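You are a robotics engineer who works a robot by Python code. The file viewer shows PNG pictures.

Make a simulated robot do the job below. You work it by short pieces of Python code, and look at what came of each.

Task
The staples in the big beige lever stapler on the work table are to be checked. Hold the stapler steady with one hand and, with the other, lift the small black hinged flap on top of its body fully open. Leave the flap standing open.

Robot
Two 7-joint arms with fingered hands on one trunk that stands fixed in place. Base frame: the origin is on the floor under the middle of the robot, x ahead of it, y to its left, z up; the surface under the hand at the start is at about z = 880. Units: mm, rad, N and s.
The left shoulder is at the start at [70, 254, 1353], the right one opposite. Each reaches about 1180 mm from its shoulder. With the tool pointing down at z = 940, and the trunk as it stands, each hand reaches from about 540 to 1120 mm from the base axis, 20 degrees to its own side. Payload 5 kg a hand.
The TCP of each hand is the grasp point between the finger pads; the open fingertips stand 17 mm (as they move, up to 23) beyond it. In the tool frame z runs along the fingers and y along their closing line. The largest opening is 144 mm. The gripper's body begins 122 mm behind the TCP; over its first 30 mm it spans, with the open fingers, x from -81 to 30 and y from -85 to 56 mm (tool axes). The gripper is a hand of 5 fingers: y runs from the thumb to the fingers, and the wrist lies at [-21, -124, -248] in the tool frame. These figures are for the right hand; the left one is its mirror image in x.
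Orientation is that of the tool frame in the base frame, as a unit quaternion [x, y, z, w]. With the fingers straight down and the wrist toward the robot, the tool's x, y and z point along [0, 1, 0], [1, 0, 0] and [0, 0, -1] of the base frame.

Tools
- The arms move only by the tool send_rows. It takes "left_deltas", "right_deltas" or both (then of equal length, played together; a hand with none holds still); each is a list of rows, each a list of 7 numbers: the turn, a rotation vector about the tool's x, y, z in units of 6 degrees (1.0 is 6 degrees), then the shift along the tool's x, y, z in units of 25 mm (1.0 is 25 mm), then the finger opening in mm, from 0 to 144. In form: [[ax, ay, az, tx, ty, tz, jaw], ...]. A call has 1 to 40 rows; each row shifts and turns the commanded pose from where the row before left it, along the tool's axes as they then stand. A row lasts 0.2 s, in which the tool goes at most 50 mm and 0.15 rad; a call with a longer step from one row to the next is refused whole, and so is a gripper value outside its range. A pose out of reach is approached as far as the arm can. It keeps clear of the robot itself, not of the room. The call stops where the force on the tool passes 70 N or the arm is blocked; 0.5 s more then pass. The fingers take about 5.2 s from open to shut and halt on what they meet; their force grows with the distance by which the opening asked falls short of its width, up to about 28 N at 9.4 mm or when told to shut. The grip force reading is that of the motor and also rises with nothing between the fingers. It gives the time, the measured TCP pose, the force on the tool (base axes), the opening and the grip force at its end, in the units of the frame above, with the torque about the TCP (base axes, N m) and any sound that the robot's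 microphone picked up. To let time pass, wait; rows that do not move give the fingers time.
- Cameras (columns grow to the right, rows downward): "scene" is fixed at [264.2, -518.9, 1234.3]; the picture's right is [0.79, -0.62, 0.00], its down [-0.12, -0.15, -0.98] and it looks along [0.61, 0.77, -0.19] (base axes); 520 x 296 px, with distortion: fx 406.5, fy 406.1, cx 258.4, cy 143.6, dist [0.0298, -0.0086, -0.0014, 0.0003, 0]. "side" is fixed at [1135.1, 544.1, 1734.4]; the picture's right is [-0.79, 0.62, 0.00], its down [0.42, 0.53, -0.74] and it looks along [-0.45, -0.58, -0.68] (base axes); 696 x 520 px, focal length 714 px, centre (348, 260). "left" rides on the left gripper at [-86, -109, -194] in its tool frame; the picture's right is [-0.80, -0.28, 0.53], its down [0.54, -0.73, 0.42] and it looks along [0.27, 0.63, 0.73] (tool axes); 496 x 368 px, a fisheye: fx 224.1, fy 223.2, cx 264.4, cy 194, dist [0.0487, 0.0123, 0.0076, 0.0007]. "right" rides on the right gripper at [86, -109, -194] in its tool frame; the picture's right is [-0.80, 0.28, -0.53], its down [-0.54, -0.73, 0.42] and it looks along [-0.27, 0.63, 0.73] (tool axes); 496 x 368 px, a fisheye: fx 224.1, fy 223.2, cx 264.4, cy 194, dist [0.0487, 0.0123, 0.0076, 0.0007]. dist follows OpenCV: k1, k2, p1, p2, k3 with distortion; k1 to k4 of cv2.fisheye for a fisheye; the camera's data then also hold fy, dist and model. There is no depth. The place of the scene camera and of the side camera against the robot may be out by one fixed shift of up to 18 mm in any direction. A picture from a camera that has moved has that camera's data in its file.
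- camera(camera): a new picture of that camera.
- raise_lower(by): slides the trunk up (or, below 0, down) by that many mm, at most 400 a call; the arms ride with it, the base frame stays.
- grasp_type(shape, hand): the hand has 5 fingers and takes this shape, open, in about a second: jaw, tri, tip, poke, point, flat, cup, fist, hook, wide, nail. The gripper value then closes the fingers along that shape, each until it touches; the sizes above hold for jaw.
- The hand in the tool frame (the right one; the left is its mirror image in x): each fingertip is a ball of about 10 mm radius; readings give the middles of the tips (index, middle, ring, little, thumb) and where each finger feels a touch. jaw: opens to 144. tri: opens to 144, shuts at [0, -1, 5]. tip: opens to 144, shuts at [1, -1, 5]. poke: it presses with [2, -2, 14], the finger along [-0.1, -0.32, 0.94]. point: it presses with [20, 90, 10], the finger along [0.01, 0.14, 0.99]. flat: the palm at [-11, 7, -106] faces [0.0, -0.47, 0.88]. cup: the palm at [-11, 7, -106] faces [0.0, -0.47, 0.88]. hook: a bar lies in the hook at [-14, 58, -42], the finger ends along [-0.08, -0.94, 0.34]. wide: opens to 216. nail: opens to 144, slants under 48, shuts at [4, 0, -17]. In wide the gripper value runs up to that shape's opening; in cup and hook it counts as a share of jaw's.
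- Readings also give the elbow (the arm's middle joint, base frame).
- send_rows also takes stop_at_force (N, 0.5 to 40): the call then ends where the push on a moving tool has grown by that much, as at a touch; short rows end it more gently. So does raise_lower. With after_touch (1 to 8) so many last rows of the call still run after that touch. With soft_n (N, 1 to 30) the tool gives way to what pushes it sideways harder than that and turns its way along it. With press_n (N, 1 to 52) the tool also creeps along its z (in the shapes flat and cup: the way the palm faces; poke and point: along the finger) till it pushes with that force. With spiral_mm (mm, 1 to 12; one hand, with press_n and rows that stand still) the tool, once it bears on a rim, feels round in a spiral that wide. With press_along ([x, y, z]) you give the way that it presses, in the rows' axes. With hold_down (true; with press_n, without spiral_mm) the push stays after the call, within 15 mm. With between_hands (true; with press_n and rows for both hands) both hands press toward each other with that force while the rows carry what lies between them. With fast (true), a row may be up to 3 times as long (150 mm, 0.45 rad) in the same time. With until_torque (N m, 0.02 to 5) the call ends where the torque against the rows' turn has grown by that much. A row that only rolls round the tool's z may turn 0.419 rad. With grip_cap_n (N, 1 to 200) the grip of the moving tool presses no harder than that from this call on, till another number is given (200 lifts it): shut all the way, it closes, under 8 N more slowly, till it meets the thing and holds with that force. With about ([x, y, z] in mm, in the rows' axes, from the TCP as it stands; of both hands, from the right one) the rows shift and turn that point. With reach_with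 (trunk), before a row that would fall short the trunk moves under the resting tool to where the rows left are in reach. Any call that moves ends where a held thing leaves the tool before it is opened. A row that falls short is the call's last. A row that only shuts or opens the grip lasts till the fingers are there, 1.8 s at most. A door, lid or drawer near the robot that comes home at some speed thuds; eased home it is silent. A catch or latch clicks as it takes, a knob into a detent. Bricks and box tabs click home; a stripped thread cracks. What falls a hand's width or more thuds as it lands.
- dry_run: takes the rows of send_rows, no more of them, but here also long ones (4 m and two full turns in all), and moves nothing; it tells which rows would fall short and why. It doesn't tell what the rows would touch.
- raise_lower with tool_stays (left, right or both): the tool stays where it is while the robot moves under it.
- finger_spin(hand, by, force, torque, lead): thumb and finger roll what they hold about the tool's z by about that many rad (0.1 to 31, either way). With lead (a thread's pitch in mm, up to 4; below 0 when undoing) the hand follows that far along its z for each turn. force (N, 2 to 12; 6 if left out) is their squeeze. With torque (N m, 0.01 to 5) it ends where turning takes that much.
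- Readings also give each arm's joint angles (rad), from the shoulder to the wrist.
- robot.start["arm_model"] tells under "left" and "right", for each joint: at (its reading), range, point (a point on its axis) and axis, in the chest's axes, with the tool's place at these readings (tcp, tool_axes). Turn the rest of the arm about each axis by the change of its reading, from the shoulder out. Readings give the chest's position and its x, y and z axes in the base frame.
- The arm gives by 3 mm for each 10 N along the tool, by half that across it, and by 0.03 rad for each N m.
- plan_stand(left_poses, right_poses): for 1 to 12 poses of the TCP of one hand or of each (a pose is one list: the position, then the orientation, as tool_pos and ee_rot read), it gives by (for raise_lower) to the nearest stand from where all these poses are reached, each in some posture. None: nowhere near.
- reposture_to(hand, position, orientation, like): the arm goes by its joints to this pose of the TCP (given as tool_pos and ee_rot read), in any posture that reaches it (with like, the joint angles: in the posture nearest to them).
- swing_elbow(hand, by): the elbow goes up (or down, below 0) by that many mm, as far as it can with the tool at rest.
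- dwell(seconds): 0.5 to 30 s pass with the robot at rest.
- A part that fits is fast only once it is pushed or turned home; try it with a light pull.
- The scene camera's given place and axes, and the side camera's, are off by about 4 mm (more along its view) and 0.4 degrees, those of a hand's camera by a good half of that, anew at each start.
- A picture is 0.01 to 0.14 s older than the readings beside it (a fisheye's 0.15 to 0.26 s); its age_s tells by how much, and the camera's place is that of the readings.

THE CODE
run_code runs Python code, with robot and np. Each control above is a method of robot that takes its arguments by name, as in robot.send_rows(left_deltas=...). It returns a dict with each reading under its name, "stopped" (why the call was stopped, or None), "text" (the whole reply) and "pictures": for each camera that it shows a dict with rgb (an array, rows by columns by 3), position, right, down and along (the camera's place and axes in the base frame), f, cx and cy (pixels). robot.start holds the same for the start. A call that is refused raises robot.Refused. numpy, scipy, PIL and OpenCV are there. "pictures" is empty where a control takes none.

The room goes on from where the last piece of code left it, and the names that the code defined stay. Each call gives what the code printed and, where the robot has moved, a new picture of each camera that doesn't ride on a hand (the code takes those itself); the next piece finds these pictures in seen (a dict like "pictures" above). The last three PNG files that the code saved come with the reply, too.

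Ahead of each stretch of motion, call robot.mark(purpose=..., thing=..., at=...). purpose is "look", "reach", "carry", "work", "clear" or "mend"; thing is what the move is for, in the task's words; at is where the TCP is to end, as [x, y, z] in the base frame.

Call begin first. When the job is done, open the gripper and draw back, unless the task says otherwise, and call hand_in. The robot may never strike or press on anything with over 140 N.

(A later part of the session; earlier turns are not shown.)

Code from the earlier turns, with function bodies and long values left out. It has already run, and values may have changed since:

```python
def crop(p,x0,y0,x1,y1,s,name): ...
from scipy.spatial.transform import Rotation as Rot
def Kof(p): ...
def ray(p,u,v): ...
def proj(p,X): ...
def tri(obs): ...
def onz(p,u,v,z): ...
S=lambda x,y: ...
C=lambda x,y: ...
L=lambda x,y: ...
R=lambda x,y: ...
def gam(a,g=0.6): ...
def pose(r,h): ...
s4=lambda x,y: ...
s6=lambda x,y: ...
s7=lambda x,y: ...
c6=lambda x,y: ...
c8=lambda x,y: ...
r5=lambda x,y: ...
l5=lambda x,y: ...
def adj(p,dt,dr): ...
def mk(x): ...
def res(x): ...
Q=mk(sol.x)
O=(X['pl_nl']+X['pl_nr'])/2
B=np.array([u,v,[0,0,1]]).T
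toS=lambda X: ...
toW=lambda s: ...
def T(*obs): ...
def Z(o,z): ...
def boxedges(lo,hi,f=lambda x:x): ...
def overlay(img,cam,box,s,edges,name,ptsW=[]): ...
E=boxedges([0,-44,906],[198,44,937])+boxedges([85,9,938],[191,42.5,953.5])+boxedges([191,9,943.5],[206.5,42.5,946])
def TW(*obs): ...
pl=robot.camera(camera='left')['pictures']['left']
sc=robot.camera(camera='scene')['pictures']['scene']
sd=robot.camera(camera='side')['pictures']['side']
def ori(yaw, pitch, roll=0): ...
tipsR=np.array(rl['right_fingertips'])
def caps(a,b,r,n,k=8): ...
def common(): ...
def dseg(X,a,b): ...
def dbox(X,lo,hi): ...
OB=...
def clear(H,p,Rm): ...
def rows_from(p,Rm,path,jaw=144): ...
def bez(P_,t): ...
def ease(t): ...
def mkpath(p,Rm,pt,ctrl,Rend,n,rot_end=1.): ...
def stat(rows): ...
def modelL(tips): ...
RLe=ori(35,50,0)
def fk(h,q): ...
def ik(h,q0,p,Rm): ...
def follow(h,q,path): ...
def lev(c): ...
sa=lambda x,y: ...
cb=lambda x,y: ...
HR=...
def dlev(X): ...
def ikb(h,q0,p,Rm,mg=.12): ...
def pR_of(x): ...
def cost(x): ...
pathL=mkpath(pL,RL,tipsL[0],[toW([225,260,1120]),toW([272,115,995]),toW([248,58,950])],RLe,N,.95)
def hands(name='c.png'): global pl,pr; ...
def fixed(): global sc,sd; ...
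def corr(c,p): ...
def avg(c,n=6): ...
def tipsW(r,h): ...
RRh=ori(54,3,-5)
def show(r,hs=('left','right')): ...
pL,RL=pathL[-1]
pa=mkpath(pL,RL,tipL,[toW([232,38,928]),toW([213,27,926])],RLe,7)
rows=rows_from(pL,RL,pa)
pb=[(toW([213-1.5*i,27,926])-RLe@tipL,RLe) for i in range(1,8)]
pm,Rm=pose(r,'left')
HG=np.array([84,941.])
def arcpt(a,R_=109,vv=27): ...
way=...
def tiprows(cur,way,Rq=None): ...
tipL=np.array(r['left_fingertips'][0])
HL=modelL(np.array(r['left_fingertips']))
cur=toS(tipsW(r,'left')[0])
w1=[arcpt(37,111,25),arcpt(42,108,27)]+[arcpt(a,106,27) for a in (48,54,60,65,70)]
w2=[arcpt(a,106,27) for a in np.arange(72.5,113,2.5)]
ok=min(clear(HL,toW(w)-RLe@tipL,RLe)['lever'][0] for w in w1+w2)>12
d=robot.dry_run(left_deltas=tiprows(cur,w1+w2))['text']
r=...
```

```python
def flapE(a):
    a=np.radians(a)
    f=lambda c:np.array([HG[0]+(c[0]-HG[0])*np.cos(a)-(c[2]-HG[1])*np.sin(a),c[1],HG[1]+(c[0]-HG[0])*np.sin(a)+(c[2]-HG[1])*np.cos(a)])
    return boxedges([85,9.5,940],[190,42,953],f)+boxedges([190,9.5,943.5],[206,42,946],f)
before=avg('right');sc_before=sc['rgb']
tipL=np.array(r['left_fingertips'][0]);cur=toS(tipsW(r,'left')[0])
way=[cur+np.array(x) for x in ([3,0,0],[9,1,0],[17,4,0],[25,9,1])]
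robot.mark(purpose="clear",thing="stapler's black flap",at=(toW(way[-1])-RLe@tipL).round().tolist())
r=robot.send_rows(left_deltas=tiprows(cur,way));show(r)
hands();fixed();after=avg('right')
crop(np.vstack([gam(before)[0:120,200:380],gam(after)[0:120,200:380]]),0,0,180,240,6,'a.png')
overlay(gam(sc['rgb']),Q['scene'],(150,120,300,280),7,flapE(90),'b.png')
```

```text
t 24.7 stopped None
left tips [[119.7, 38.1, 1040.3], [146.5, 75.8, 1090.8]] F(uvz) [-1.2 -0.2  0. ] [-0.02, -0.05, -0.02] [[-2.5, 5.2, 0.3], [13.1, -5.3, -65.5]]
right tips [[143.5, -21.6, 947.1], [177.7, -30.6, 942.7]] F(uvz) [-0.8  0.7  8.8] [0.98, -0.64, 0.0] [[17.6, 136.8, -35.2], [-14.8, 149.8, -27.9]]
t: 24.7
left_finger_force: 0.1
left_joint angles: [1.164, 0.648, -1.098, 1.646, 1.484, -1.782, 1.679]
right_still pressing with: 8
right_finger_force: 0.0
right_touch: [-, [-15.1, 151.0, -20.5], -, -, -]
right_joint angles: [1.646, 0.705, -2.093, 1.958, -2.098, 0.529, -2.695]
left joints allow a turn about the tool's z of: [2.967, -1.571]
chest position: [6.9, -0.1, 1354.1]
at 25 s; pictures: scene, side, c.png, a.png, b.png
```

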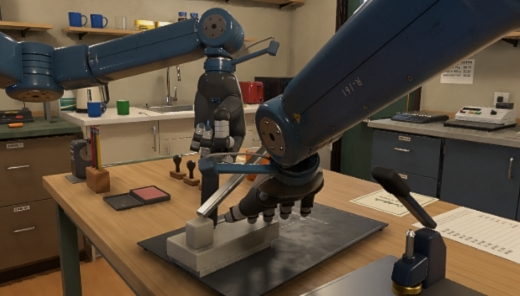

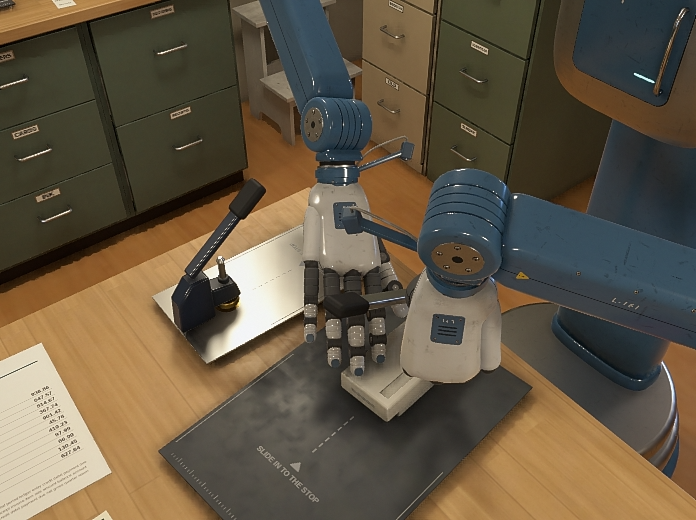

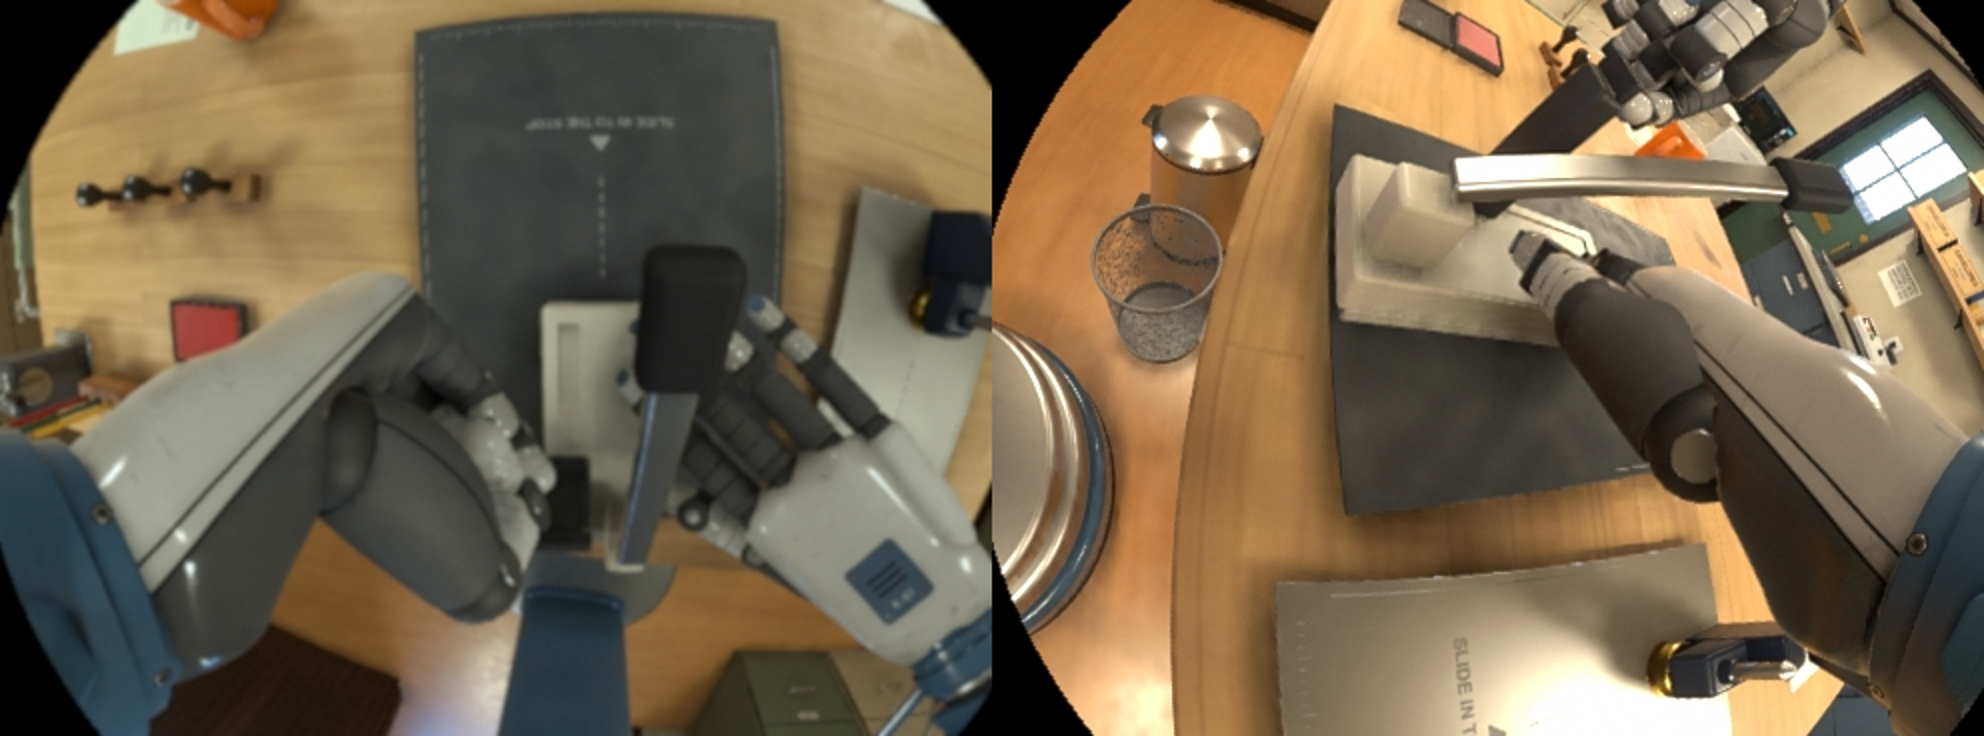

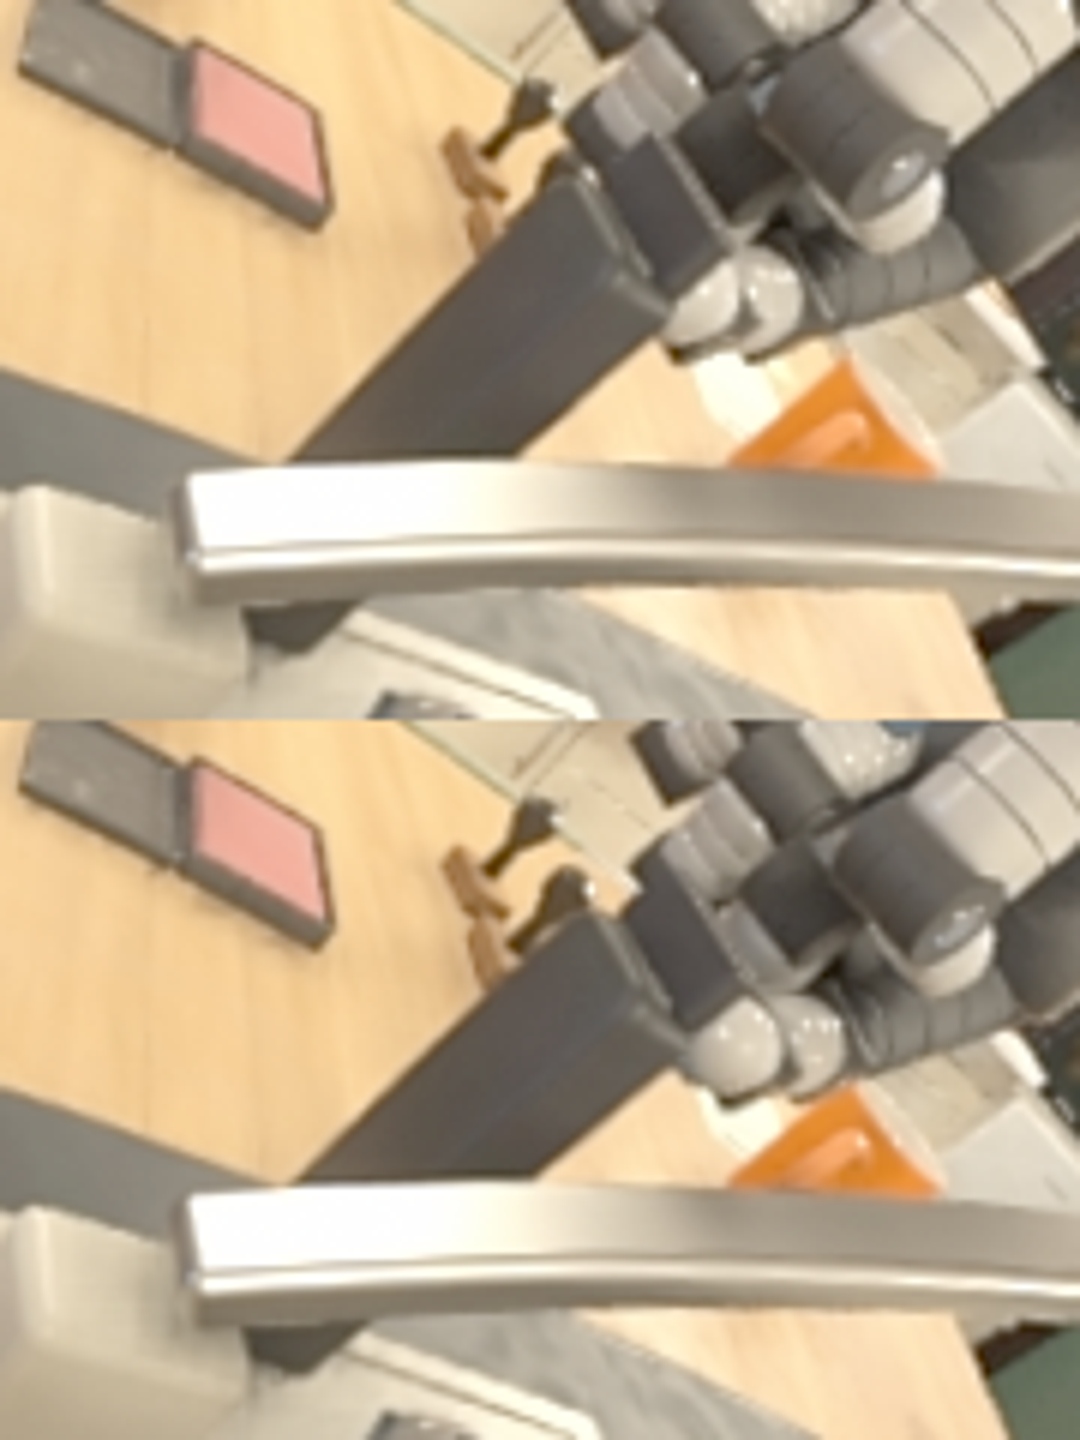

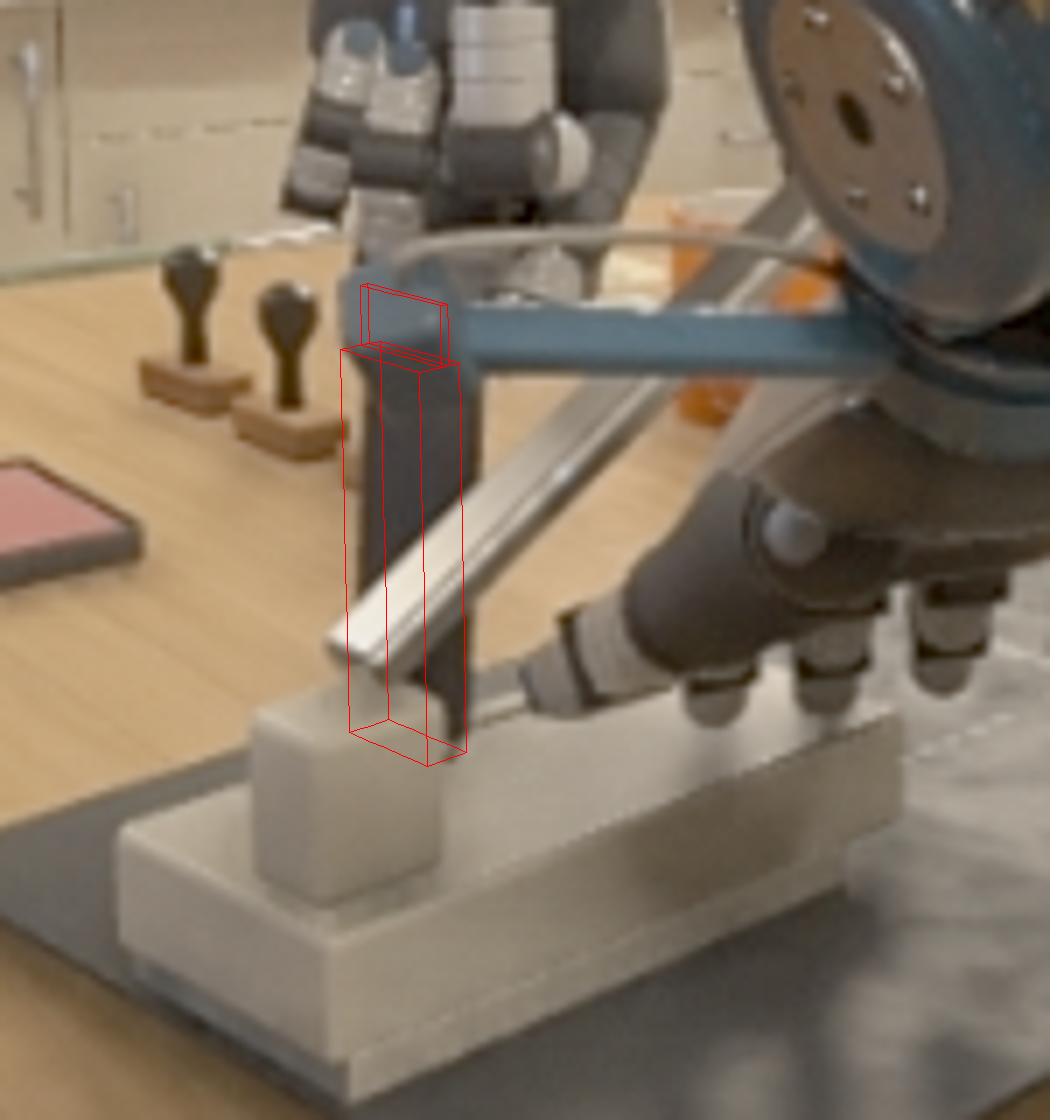

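```python
sc_a=sc['rgb']
r=robot.dwell(seconds=2);show(r)
fixed();after2=avg('right');pr=robot.camera(camera='right')['pictures']['right']
def edge(img,y,x0,x1):
    g=img[y,x0:x1].astype(float).mean(1);hi=g[:3].mean();lo=g.min();m=(hi+lo)/2;i=np.argmax(g<m);return x0+i-1+(g[i-1]-m)/(g[i-1]-g[i])
for n,im in (('pushed',before),('free',after),('2s later',after2)):
    ys=range(48,74,3);xs=[edge(im,y,int(277-(y-48)*1.0)-10,int(277-(y-48)*1.0)+14) for y in ys]
    cam=corr('right',pr);pts_=[]
    for x,y in zip(xs,ys):
        o,d=ray(cam,x,y);o=(o-O)@B;d=d@B;pts_.append(o+d*(41-o[1])/d[1])
    pts_=np.array(pts_);k=np.polyfit(pts_[:,2],pts_[:,0],1)
    print(n,np.round(xs,1),'angle',90-np.degrees(np.arctan(k[0])),pts_[[0,-1]].round(1).tolist())
crop(np.hstack([gam(x)[150:240,185:235] for x in (sc_before,sc_a,sc['rgb'])]),0,0,150,90,10,'a.png')
overlay(gam(after2),corr('right',pr),(200,0,380,130),7,flapE(86),'b.png')
```

```text
t 26.7 stopped None
left tips [[119.6, 37.9, 1040.0], [146.4, 75.6, 1090.5]] F(uvz) [ 0.1 -0.3  0. ] [0.02, 0.01, 0.01] [[-2.5, 5.2, 0.3], [13.1, -5.3, -65.5]]
right tips [[143.6, -21.6, 947.3], [178.2, -29.9, 943.2]] F(uvz) [-0.2 -0.5  9. ] [1.05, -0.67, 0.01] [[17.6, 136.8, -35.2], [-14.7, 150.6, -28.2]]
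t: 26.7
left_mean force: [0.13, 0.12, -0.1]
left_finger_force: 0.1
left_joint angles: [1.162, 0.648, -1.098, 1.648, 1.484, -1.78, 1.681]
right_mean force: [-0.57, -0.38, 8.28]
right_still pressing with: 8
right_finger_force: 0.0
right_touch: [-, [-14.6, 150.6, -20.0], -, -, -]
right_joint angles: [1.646, 0.705, -2.093, 1.958, -2.098, 0.529, -2.695]
chest position: [7.0, -0.2, 1354.1]
pushed [273.8 271.1 268.2 265.2 262.3 259.6 256.8 253.9 251.2] angle 87.57562241484511 [[72.0, 41.0, 1015.3], [70.3, 41.0, 974.4]]
free [277.3 274.3 271.  267.9 265.  261.8 259.1 255.7 252.9] angle 85.57423650883459 [[75.4, 41.0, 1017.3], [72.2, 41.0, 975.3]]
2s later [277.3 274.3 271.1 267.9 264.9 261.8 259.1 255.6 252.8] angle 85.49146899160682 [[75.4, 41.0, 1017.3], [72.1, 41.0, 975.2]]
at 27 s; pictures: scene, side, a.png, b.png
```

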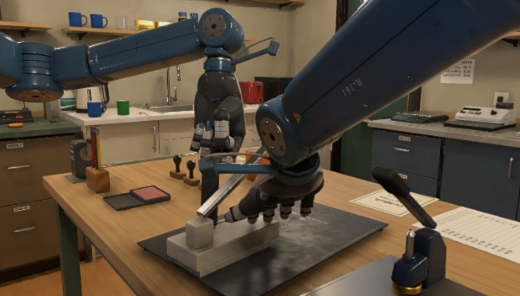

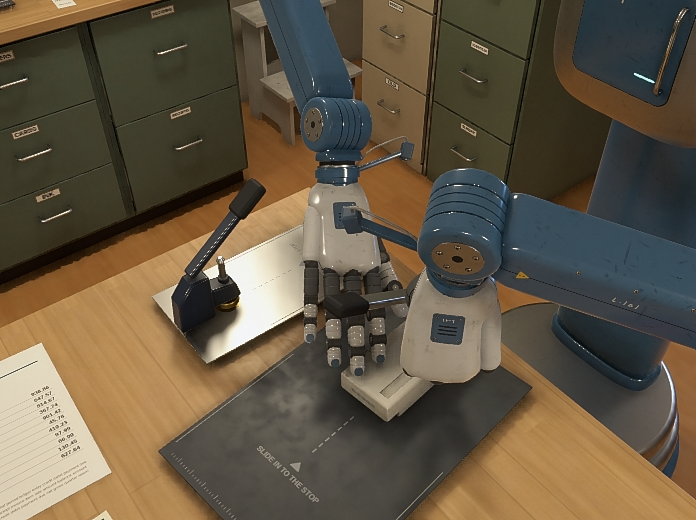

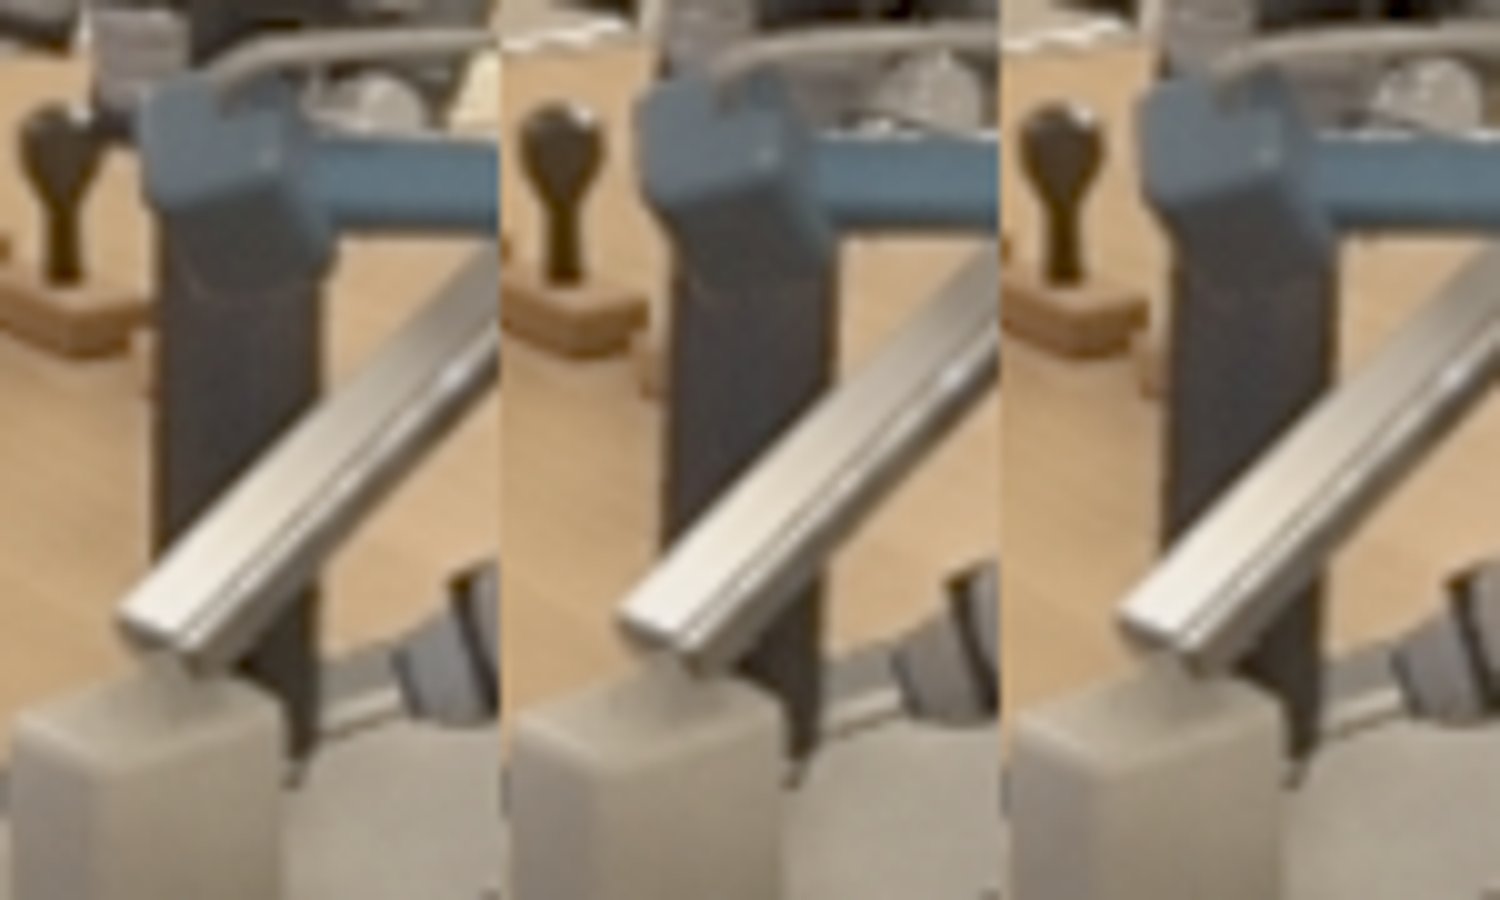

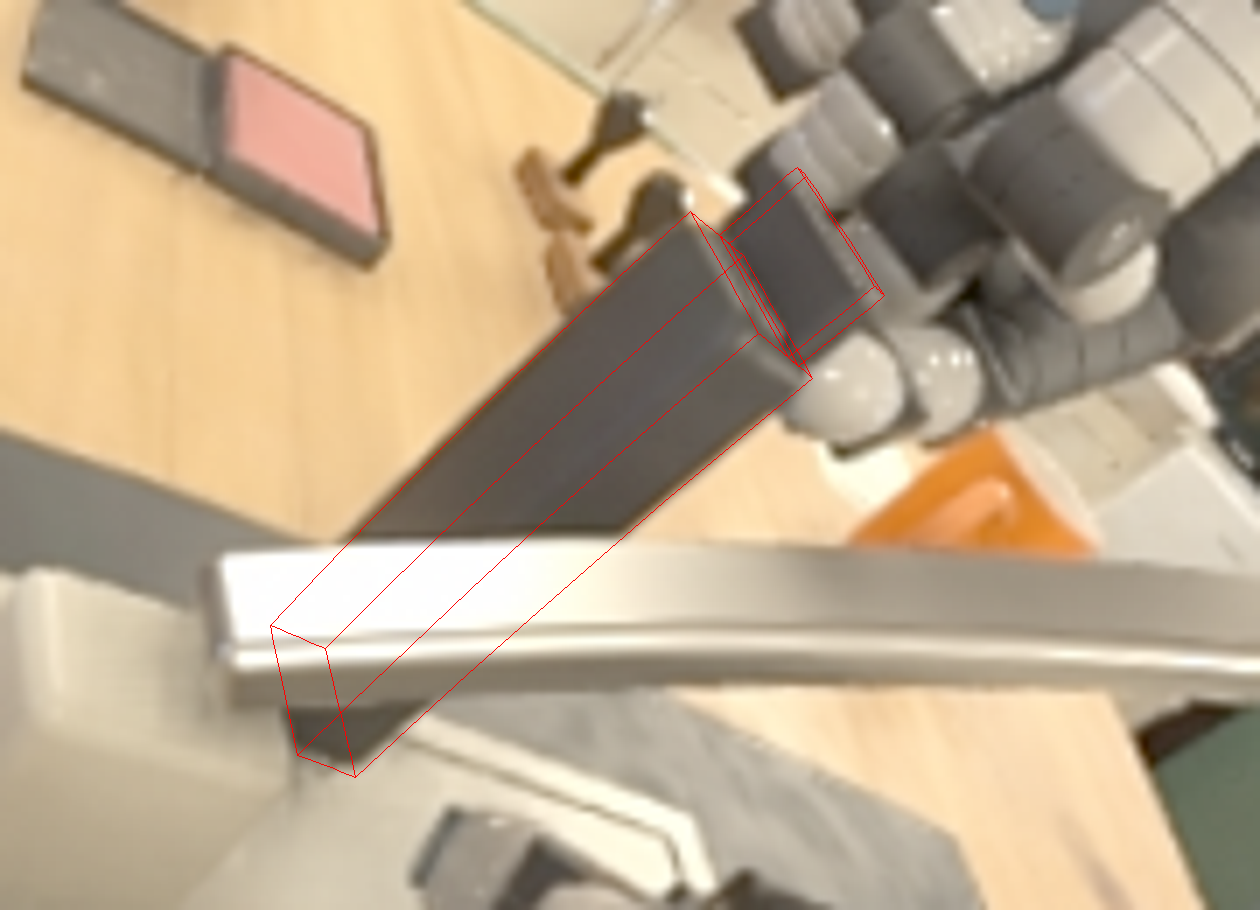

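```python
pm,Rm=pose(r,'right');wr=np.array([-21,-124,-248.])
print('tilt',np.degrees(Rot.from_matrix(Rm@RRh.T).as_rotvec()).round(1),'unloaded tip est',toS(pm+Rm@wr+RRh@(tipsR[1]-wr)),toS(pm+RRh@tipsR[1]))
RRo=ori(35,2,-3);endRo=[215,-145,1095]
robot.mark(purpose="clear",thing="stapler",at=(toW(endRo)-RRo@tipsR[1]).round().tolist())
r=robot.send_rows(right_deltas=rows_from(pm,RRh,[(pm+[0,0,z],RRh) for z in (3,8,13)]));show(r)
pR,RR=pose(r,'right');pL,RL=pose(r,'left');tipL=np.array(r['left_fingertips'][0])
pathR=mkpath(pR,RR,tipsR[1],[toW([181,-68,972]),toW([195,-110,1040]),toW(endRo)],RRo,14)
pathL=mkpath(pL,RL,tipL,[toW([150,80,1050]),toW([160,170,1085]),toW([160,240,1120])],ori(15,25,0),14)
HL=modelL(np.array(r['left_fingertips']))
cR={n:min(clear(HR,*x)[n][0] for x in pathR) for n in OB};cL={n:min(clear(HL,*x)[n][0] for x in pathL) for n in OB};print(cR,cL)
rowsR=rows_from(pR,RR,pathR);rowsL=rows_from(pL,RL,pathL)
d=robot.dry_run(left_deltas=rowsL,right_deltas=rowsR)['text'];print(d)
if d.startswith('every') and cR['lever']>=10 and cR['emb']>15 and np.linalg.norm(r['right_contact_force'])<3.5:
    r=robot.send_rows(left_deltas=rowsL,right_deltas=rowsR);show(r)
hands();fixed()
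overlay(gam(sc['rgb']),Q['scene'],(130,110,400,296),5,flapE(86)+boxedges([0,-44,906],[198,44,937]),'a.png')
crop(gam(sd['rgb']),300,250,540,440,5,'b.png')
```

```text
tilt [ 2.  -1.5  0.1] unloaded tip est [172.8 -37.8 931.6] [180.2 -29.9 936.6]
t 27.7 stopped None
left tips [[119.4, 37.9, 1040.1], [146.2, 75.6, 1090.6]] F(uvz) [ 0.1 -0.4  1. ] [-0.01, 0.01, -0.01] [[-2.5, 5.2, 0.3], [13.1, -5.3, -65.5]]
right tips [[143.2, -21.5, 953.0], [175.9, -32.7, 943.4]] F(uvz) [-1.  -0.3  2.7] [0.4, -0.3, -0.03] [[17.6, 136.8, -35.2], [-14.4, 147.5, -23.0]]
t: 27.7
left_finger_force: 0.1
left_joint angles: [1.162, 0.649, -1.098, 1.649, 1.484, -1.782, 1.682]
right_finger_force: 0.0
right_touch: [-, [-14.0, 147.9, -14.5], -, -, -]
right_joint angles: [1.676, 0.696, -2.1, 1.963, -2.046, 0.557, -2.716]
right joints allow a turn about the tool's z of: [6.109, 0.0]
chest position: [9.0, -0.3, 1354.9]
{'lever': 12, 'post': 25, 'body': 2, 'plate': 44, 'emb': 30} {'lever': 45, 'post': 103, 'body': 94, 'plate': 132, 'emb': 308}
every row is in reach
left fingertips at the last pose, as now bent (base frame): [[689.0, 321.0, 1118.0], [700.0, 343.0, 1182.0], [691.0, 365.0, 1196.0], [687.0, 382.0, 1205.0], [706.0, 322.0, 1175.0]]
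right fingertips at the last pose, as now bent (base frame): [[762.0, -38.0, 1100.0], [790.0, -55.0, 1089.0], [806.0, -83.0, 1102.0], [801.0, -128.0, 1118.0], [692.0, -44.0, 1132.0]]
t 31.0 stopped None
left tips [[160.8, 241.8, 1117.3], [174.1, 262.0, 1181.3]] F(uvz) [-0.   0.6 -0.6] [0.02, -0.01, 0.0] [[-2.5, 5.2, 0.3], [13.1, -5.3, -65.5]]
right tips [[183.9, -124.4, 1100.9], [214.8, -143.0, 1094.0]] F(uvz) [ 0.6  0.  -0.7] [0.0, 0.03, -0.03] [[17.6, 136.8, -35.2], [-15.0, 151.7, -27.2]]
t: 31.0
left_finger_force: 0.1
left_joint angles: [1.279, 0.976, -1.091, 1.852, 1.274, -1.754, 1.175]
right_finger_force: 0.0
right_joint angles: [1.908, 0.874, -2.042, 2.08, -1.868, 0.77, -2.555]
left joints allow a turn about the tool's z of: [2.618, -2.094]
right joints allow a turn about the tool's z of: [5.934, -0.175]
chest position: [7.1, 0.4, 1355.0]
at 31 s; pictures: scene, side, c.png, a.png, b.png
```

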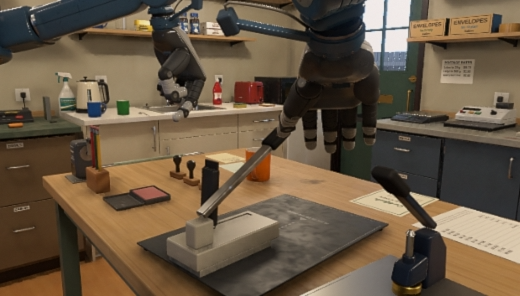

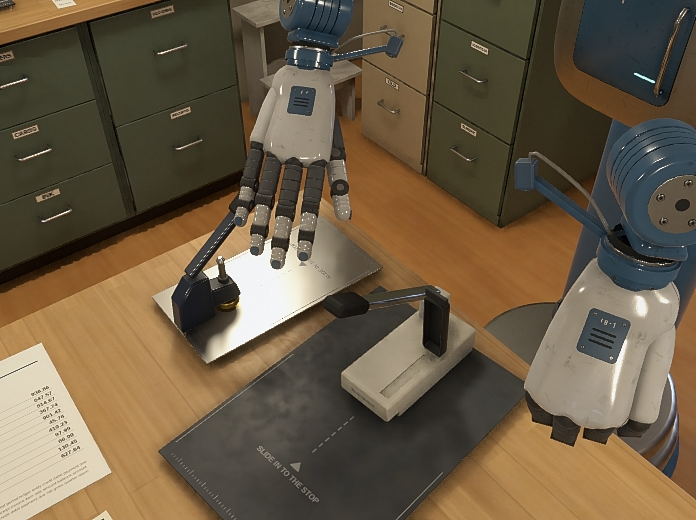

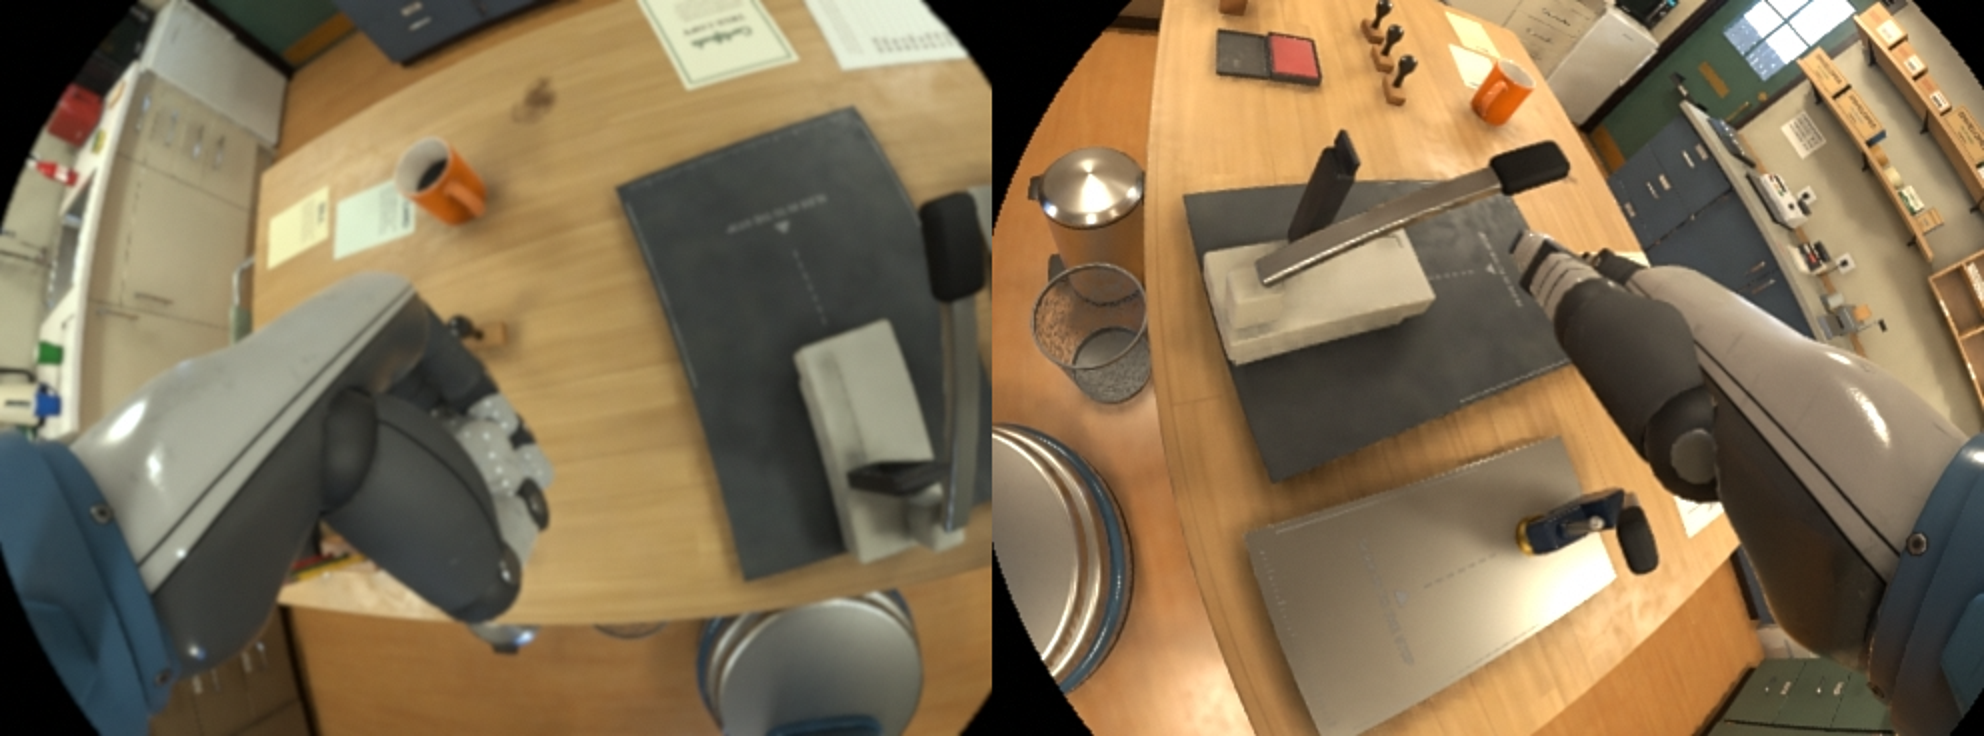

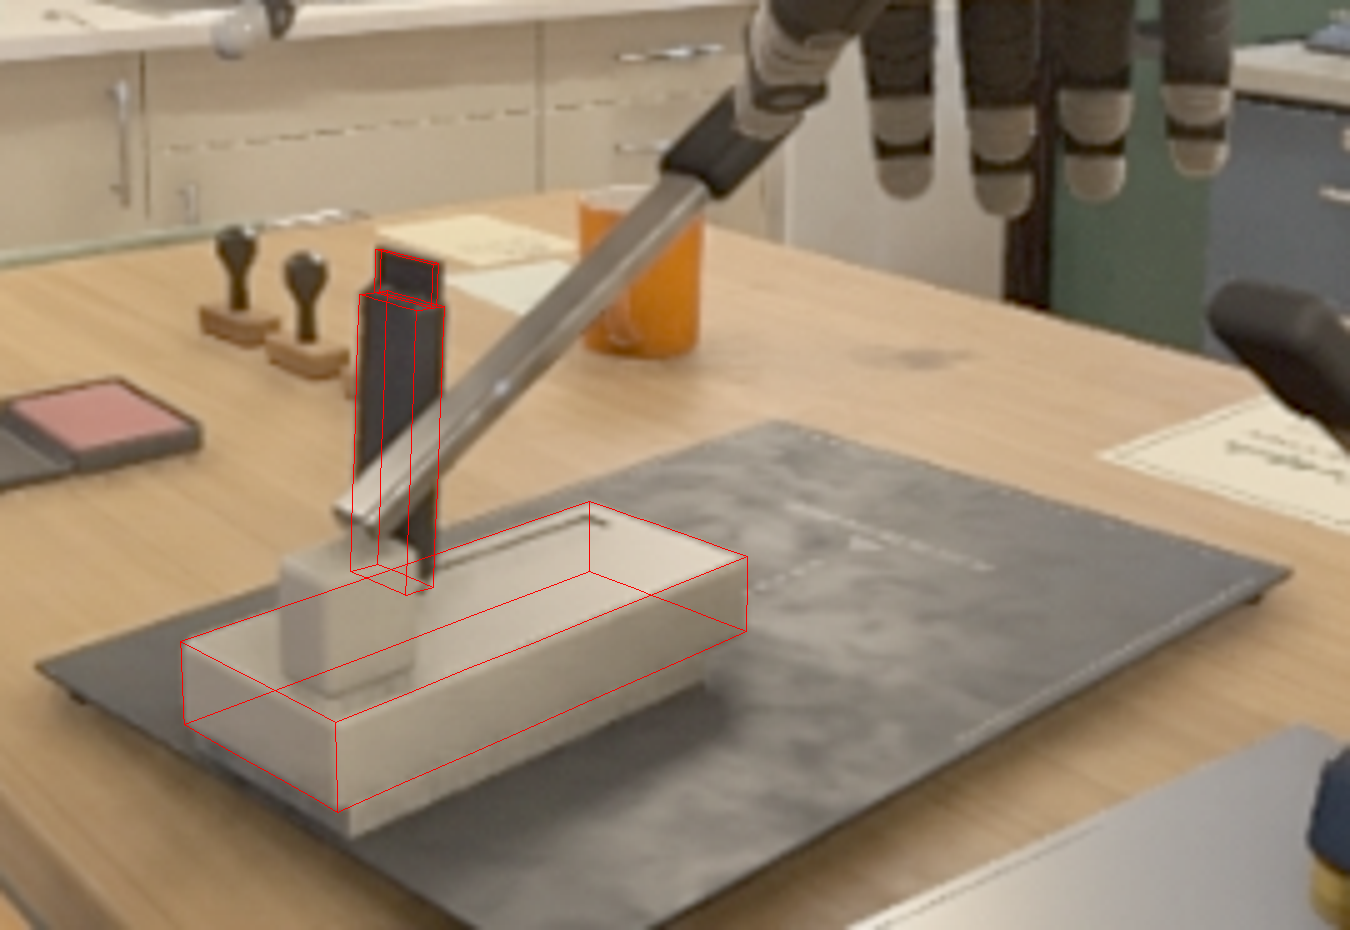

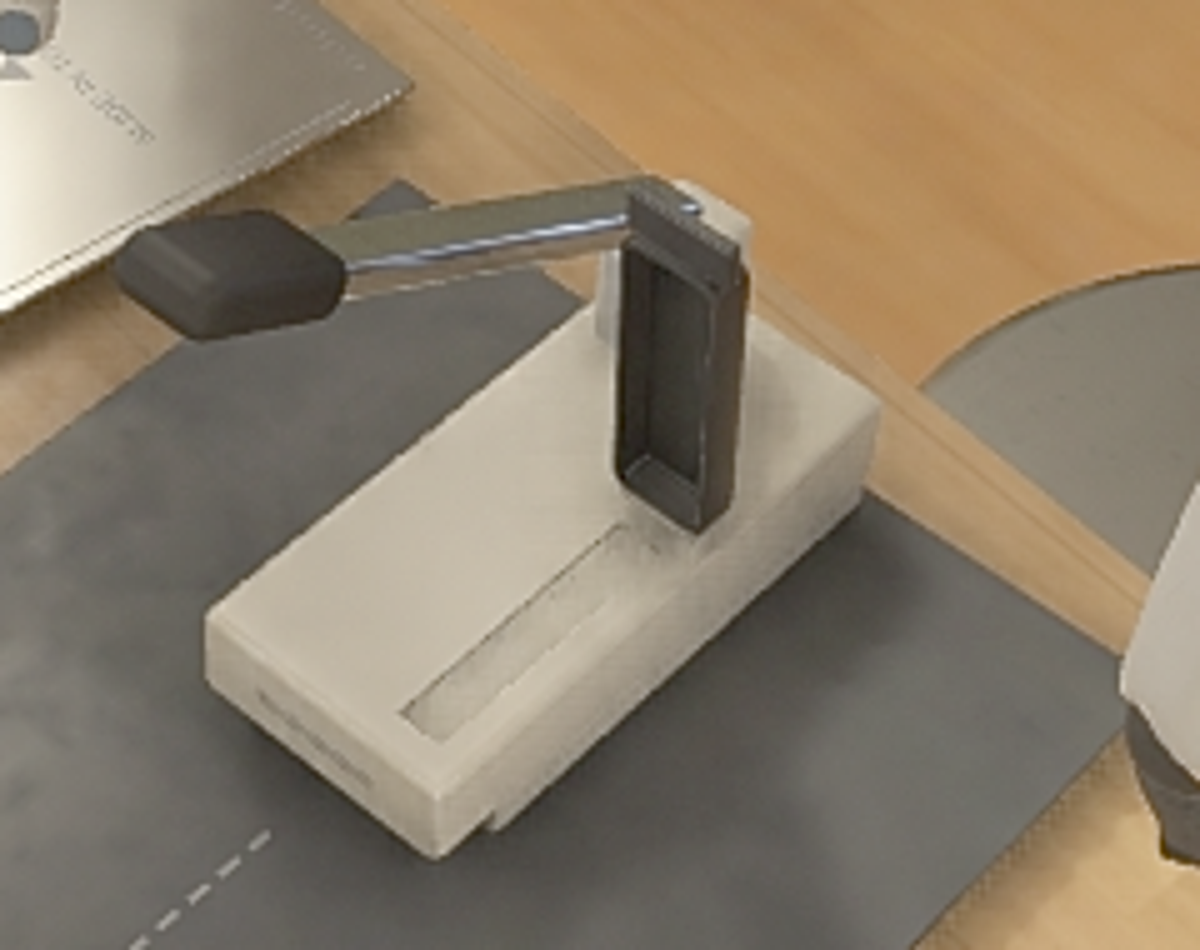

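Request:
hand_in()

```text
Handed in.
```

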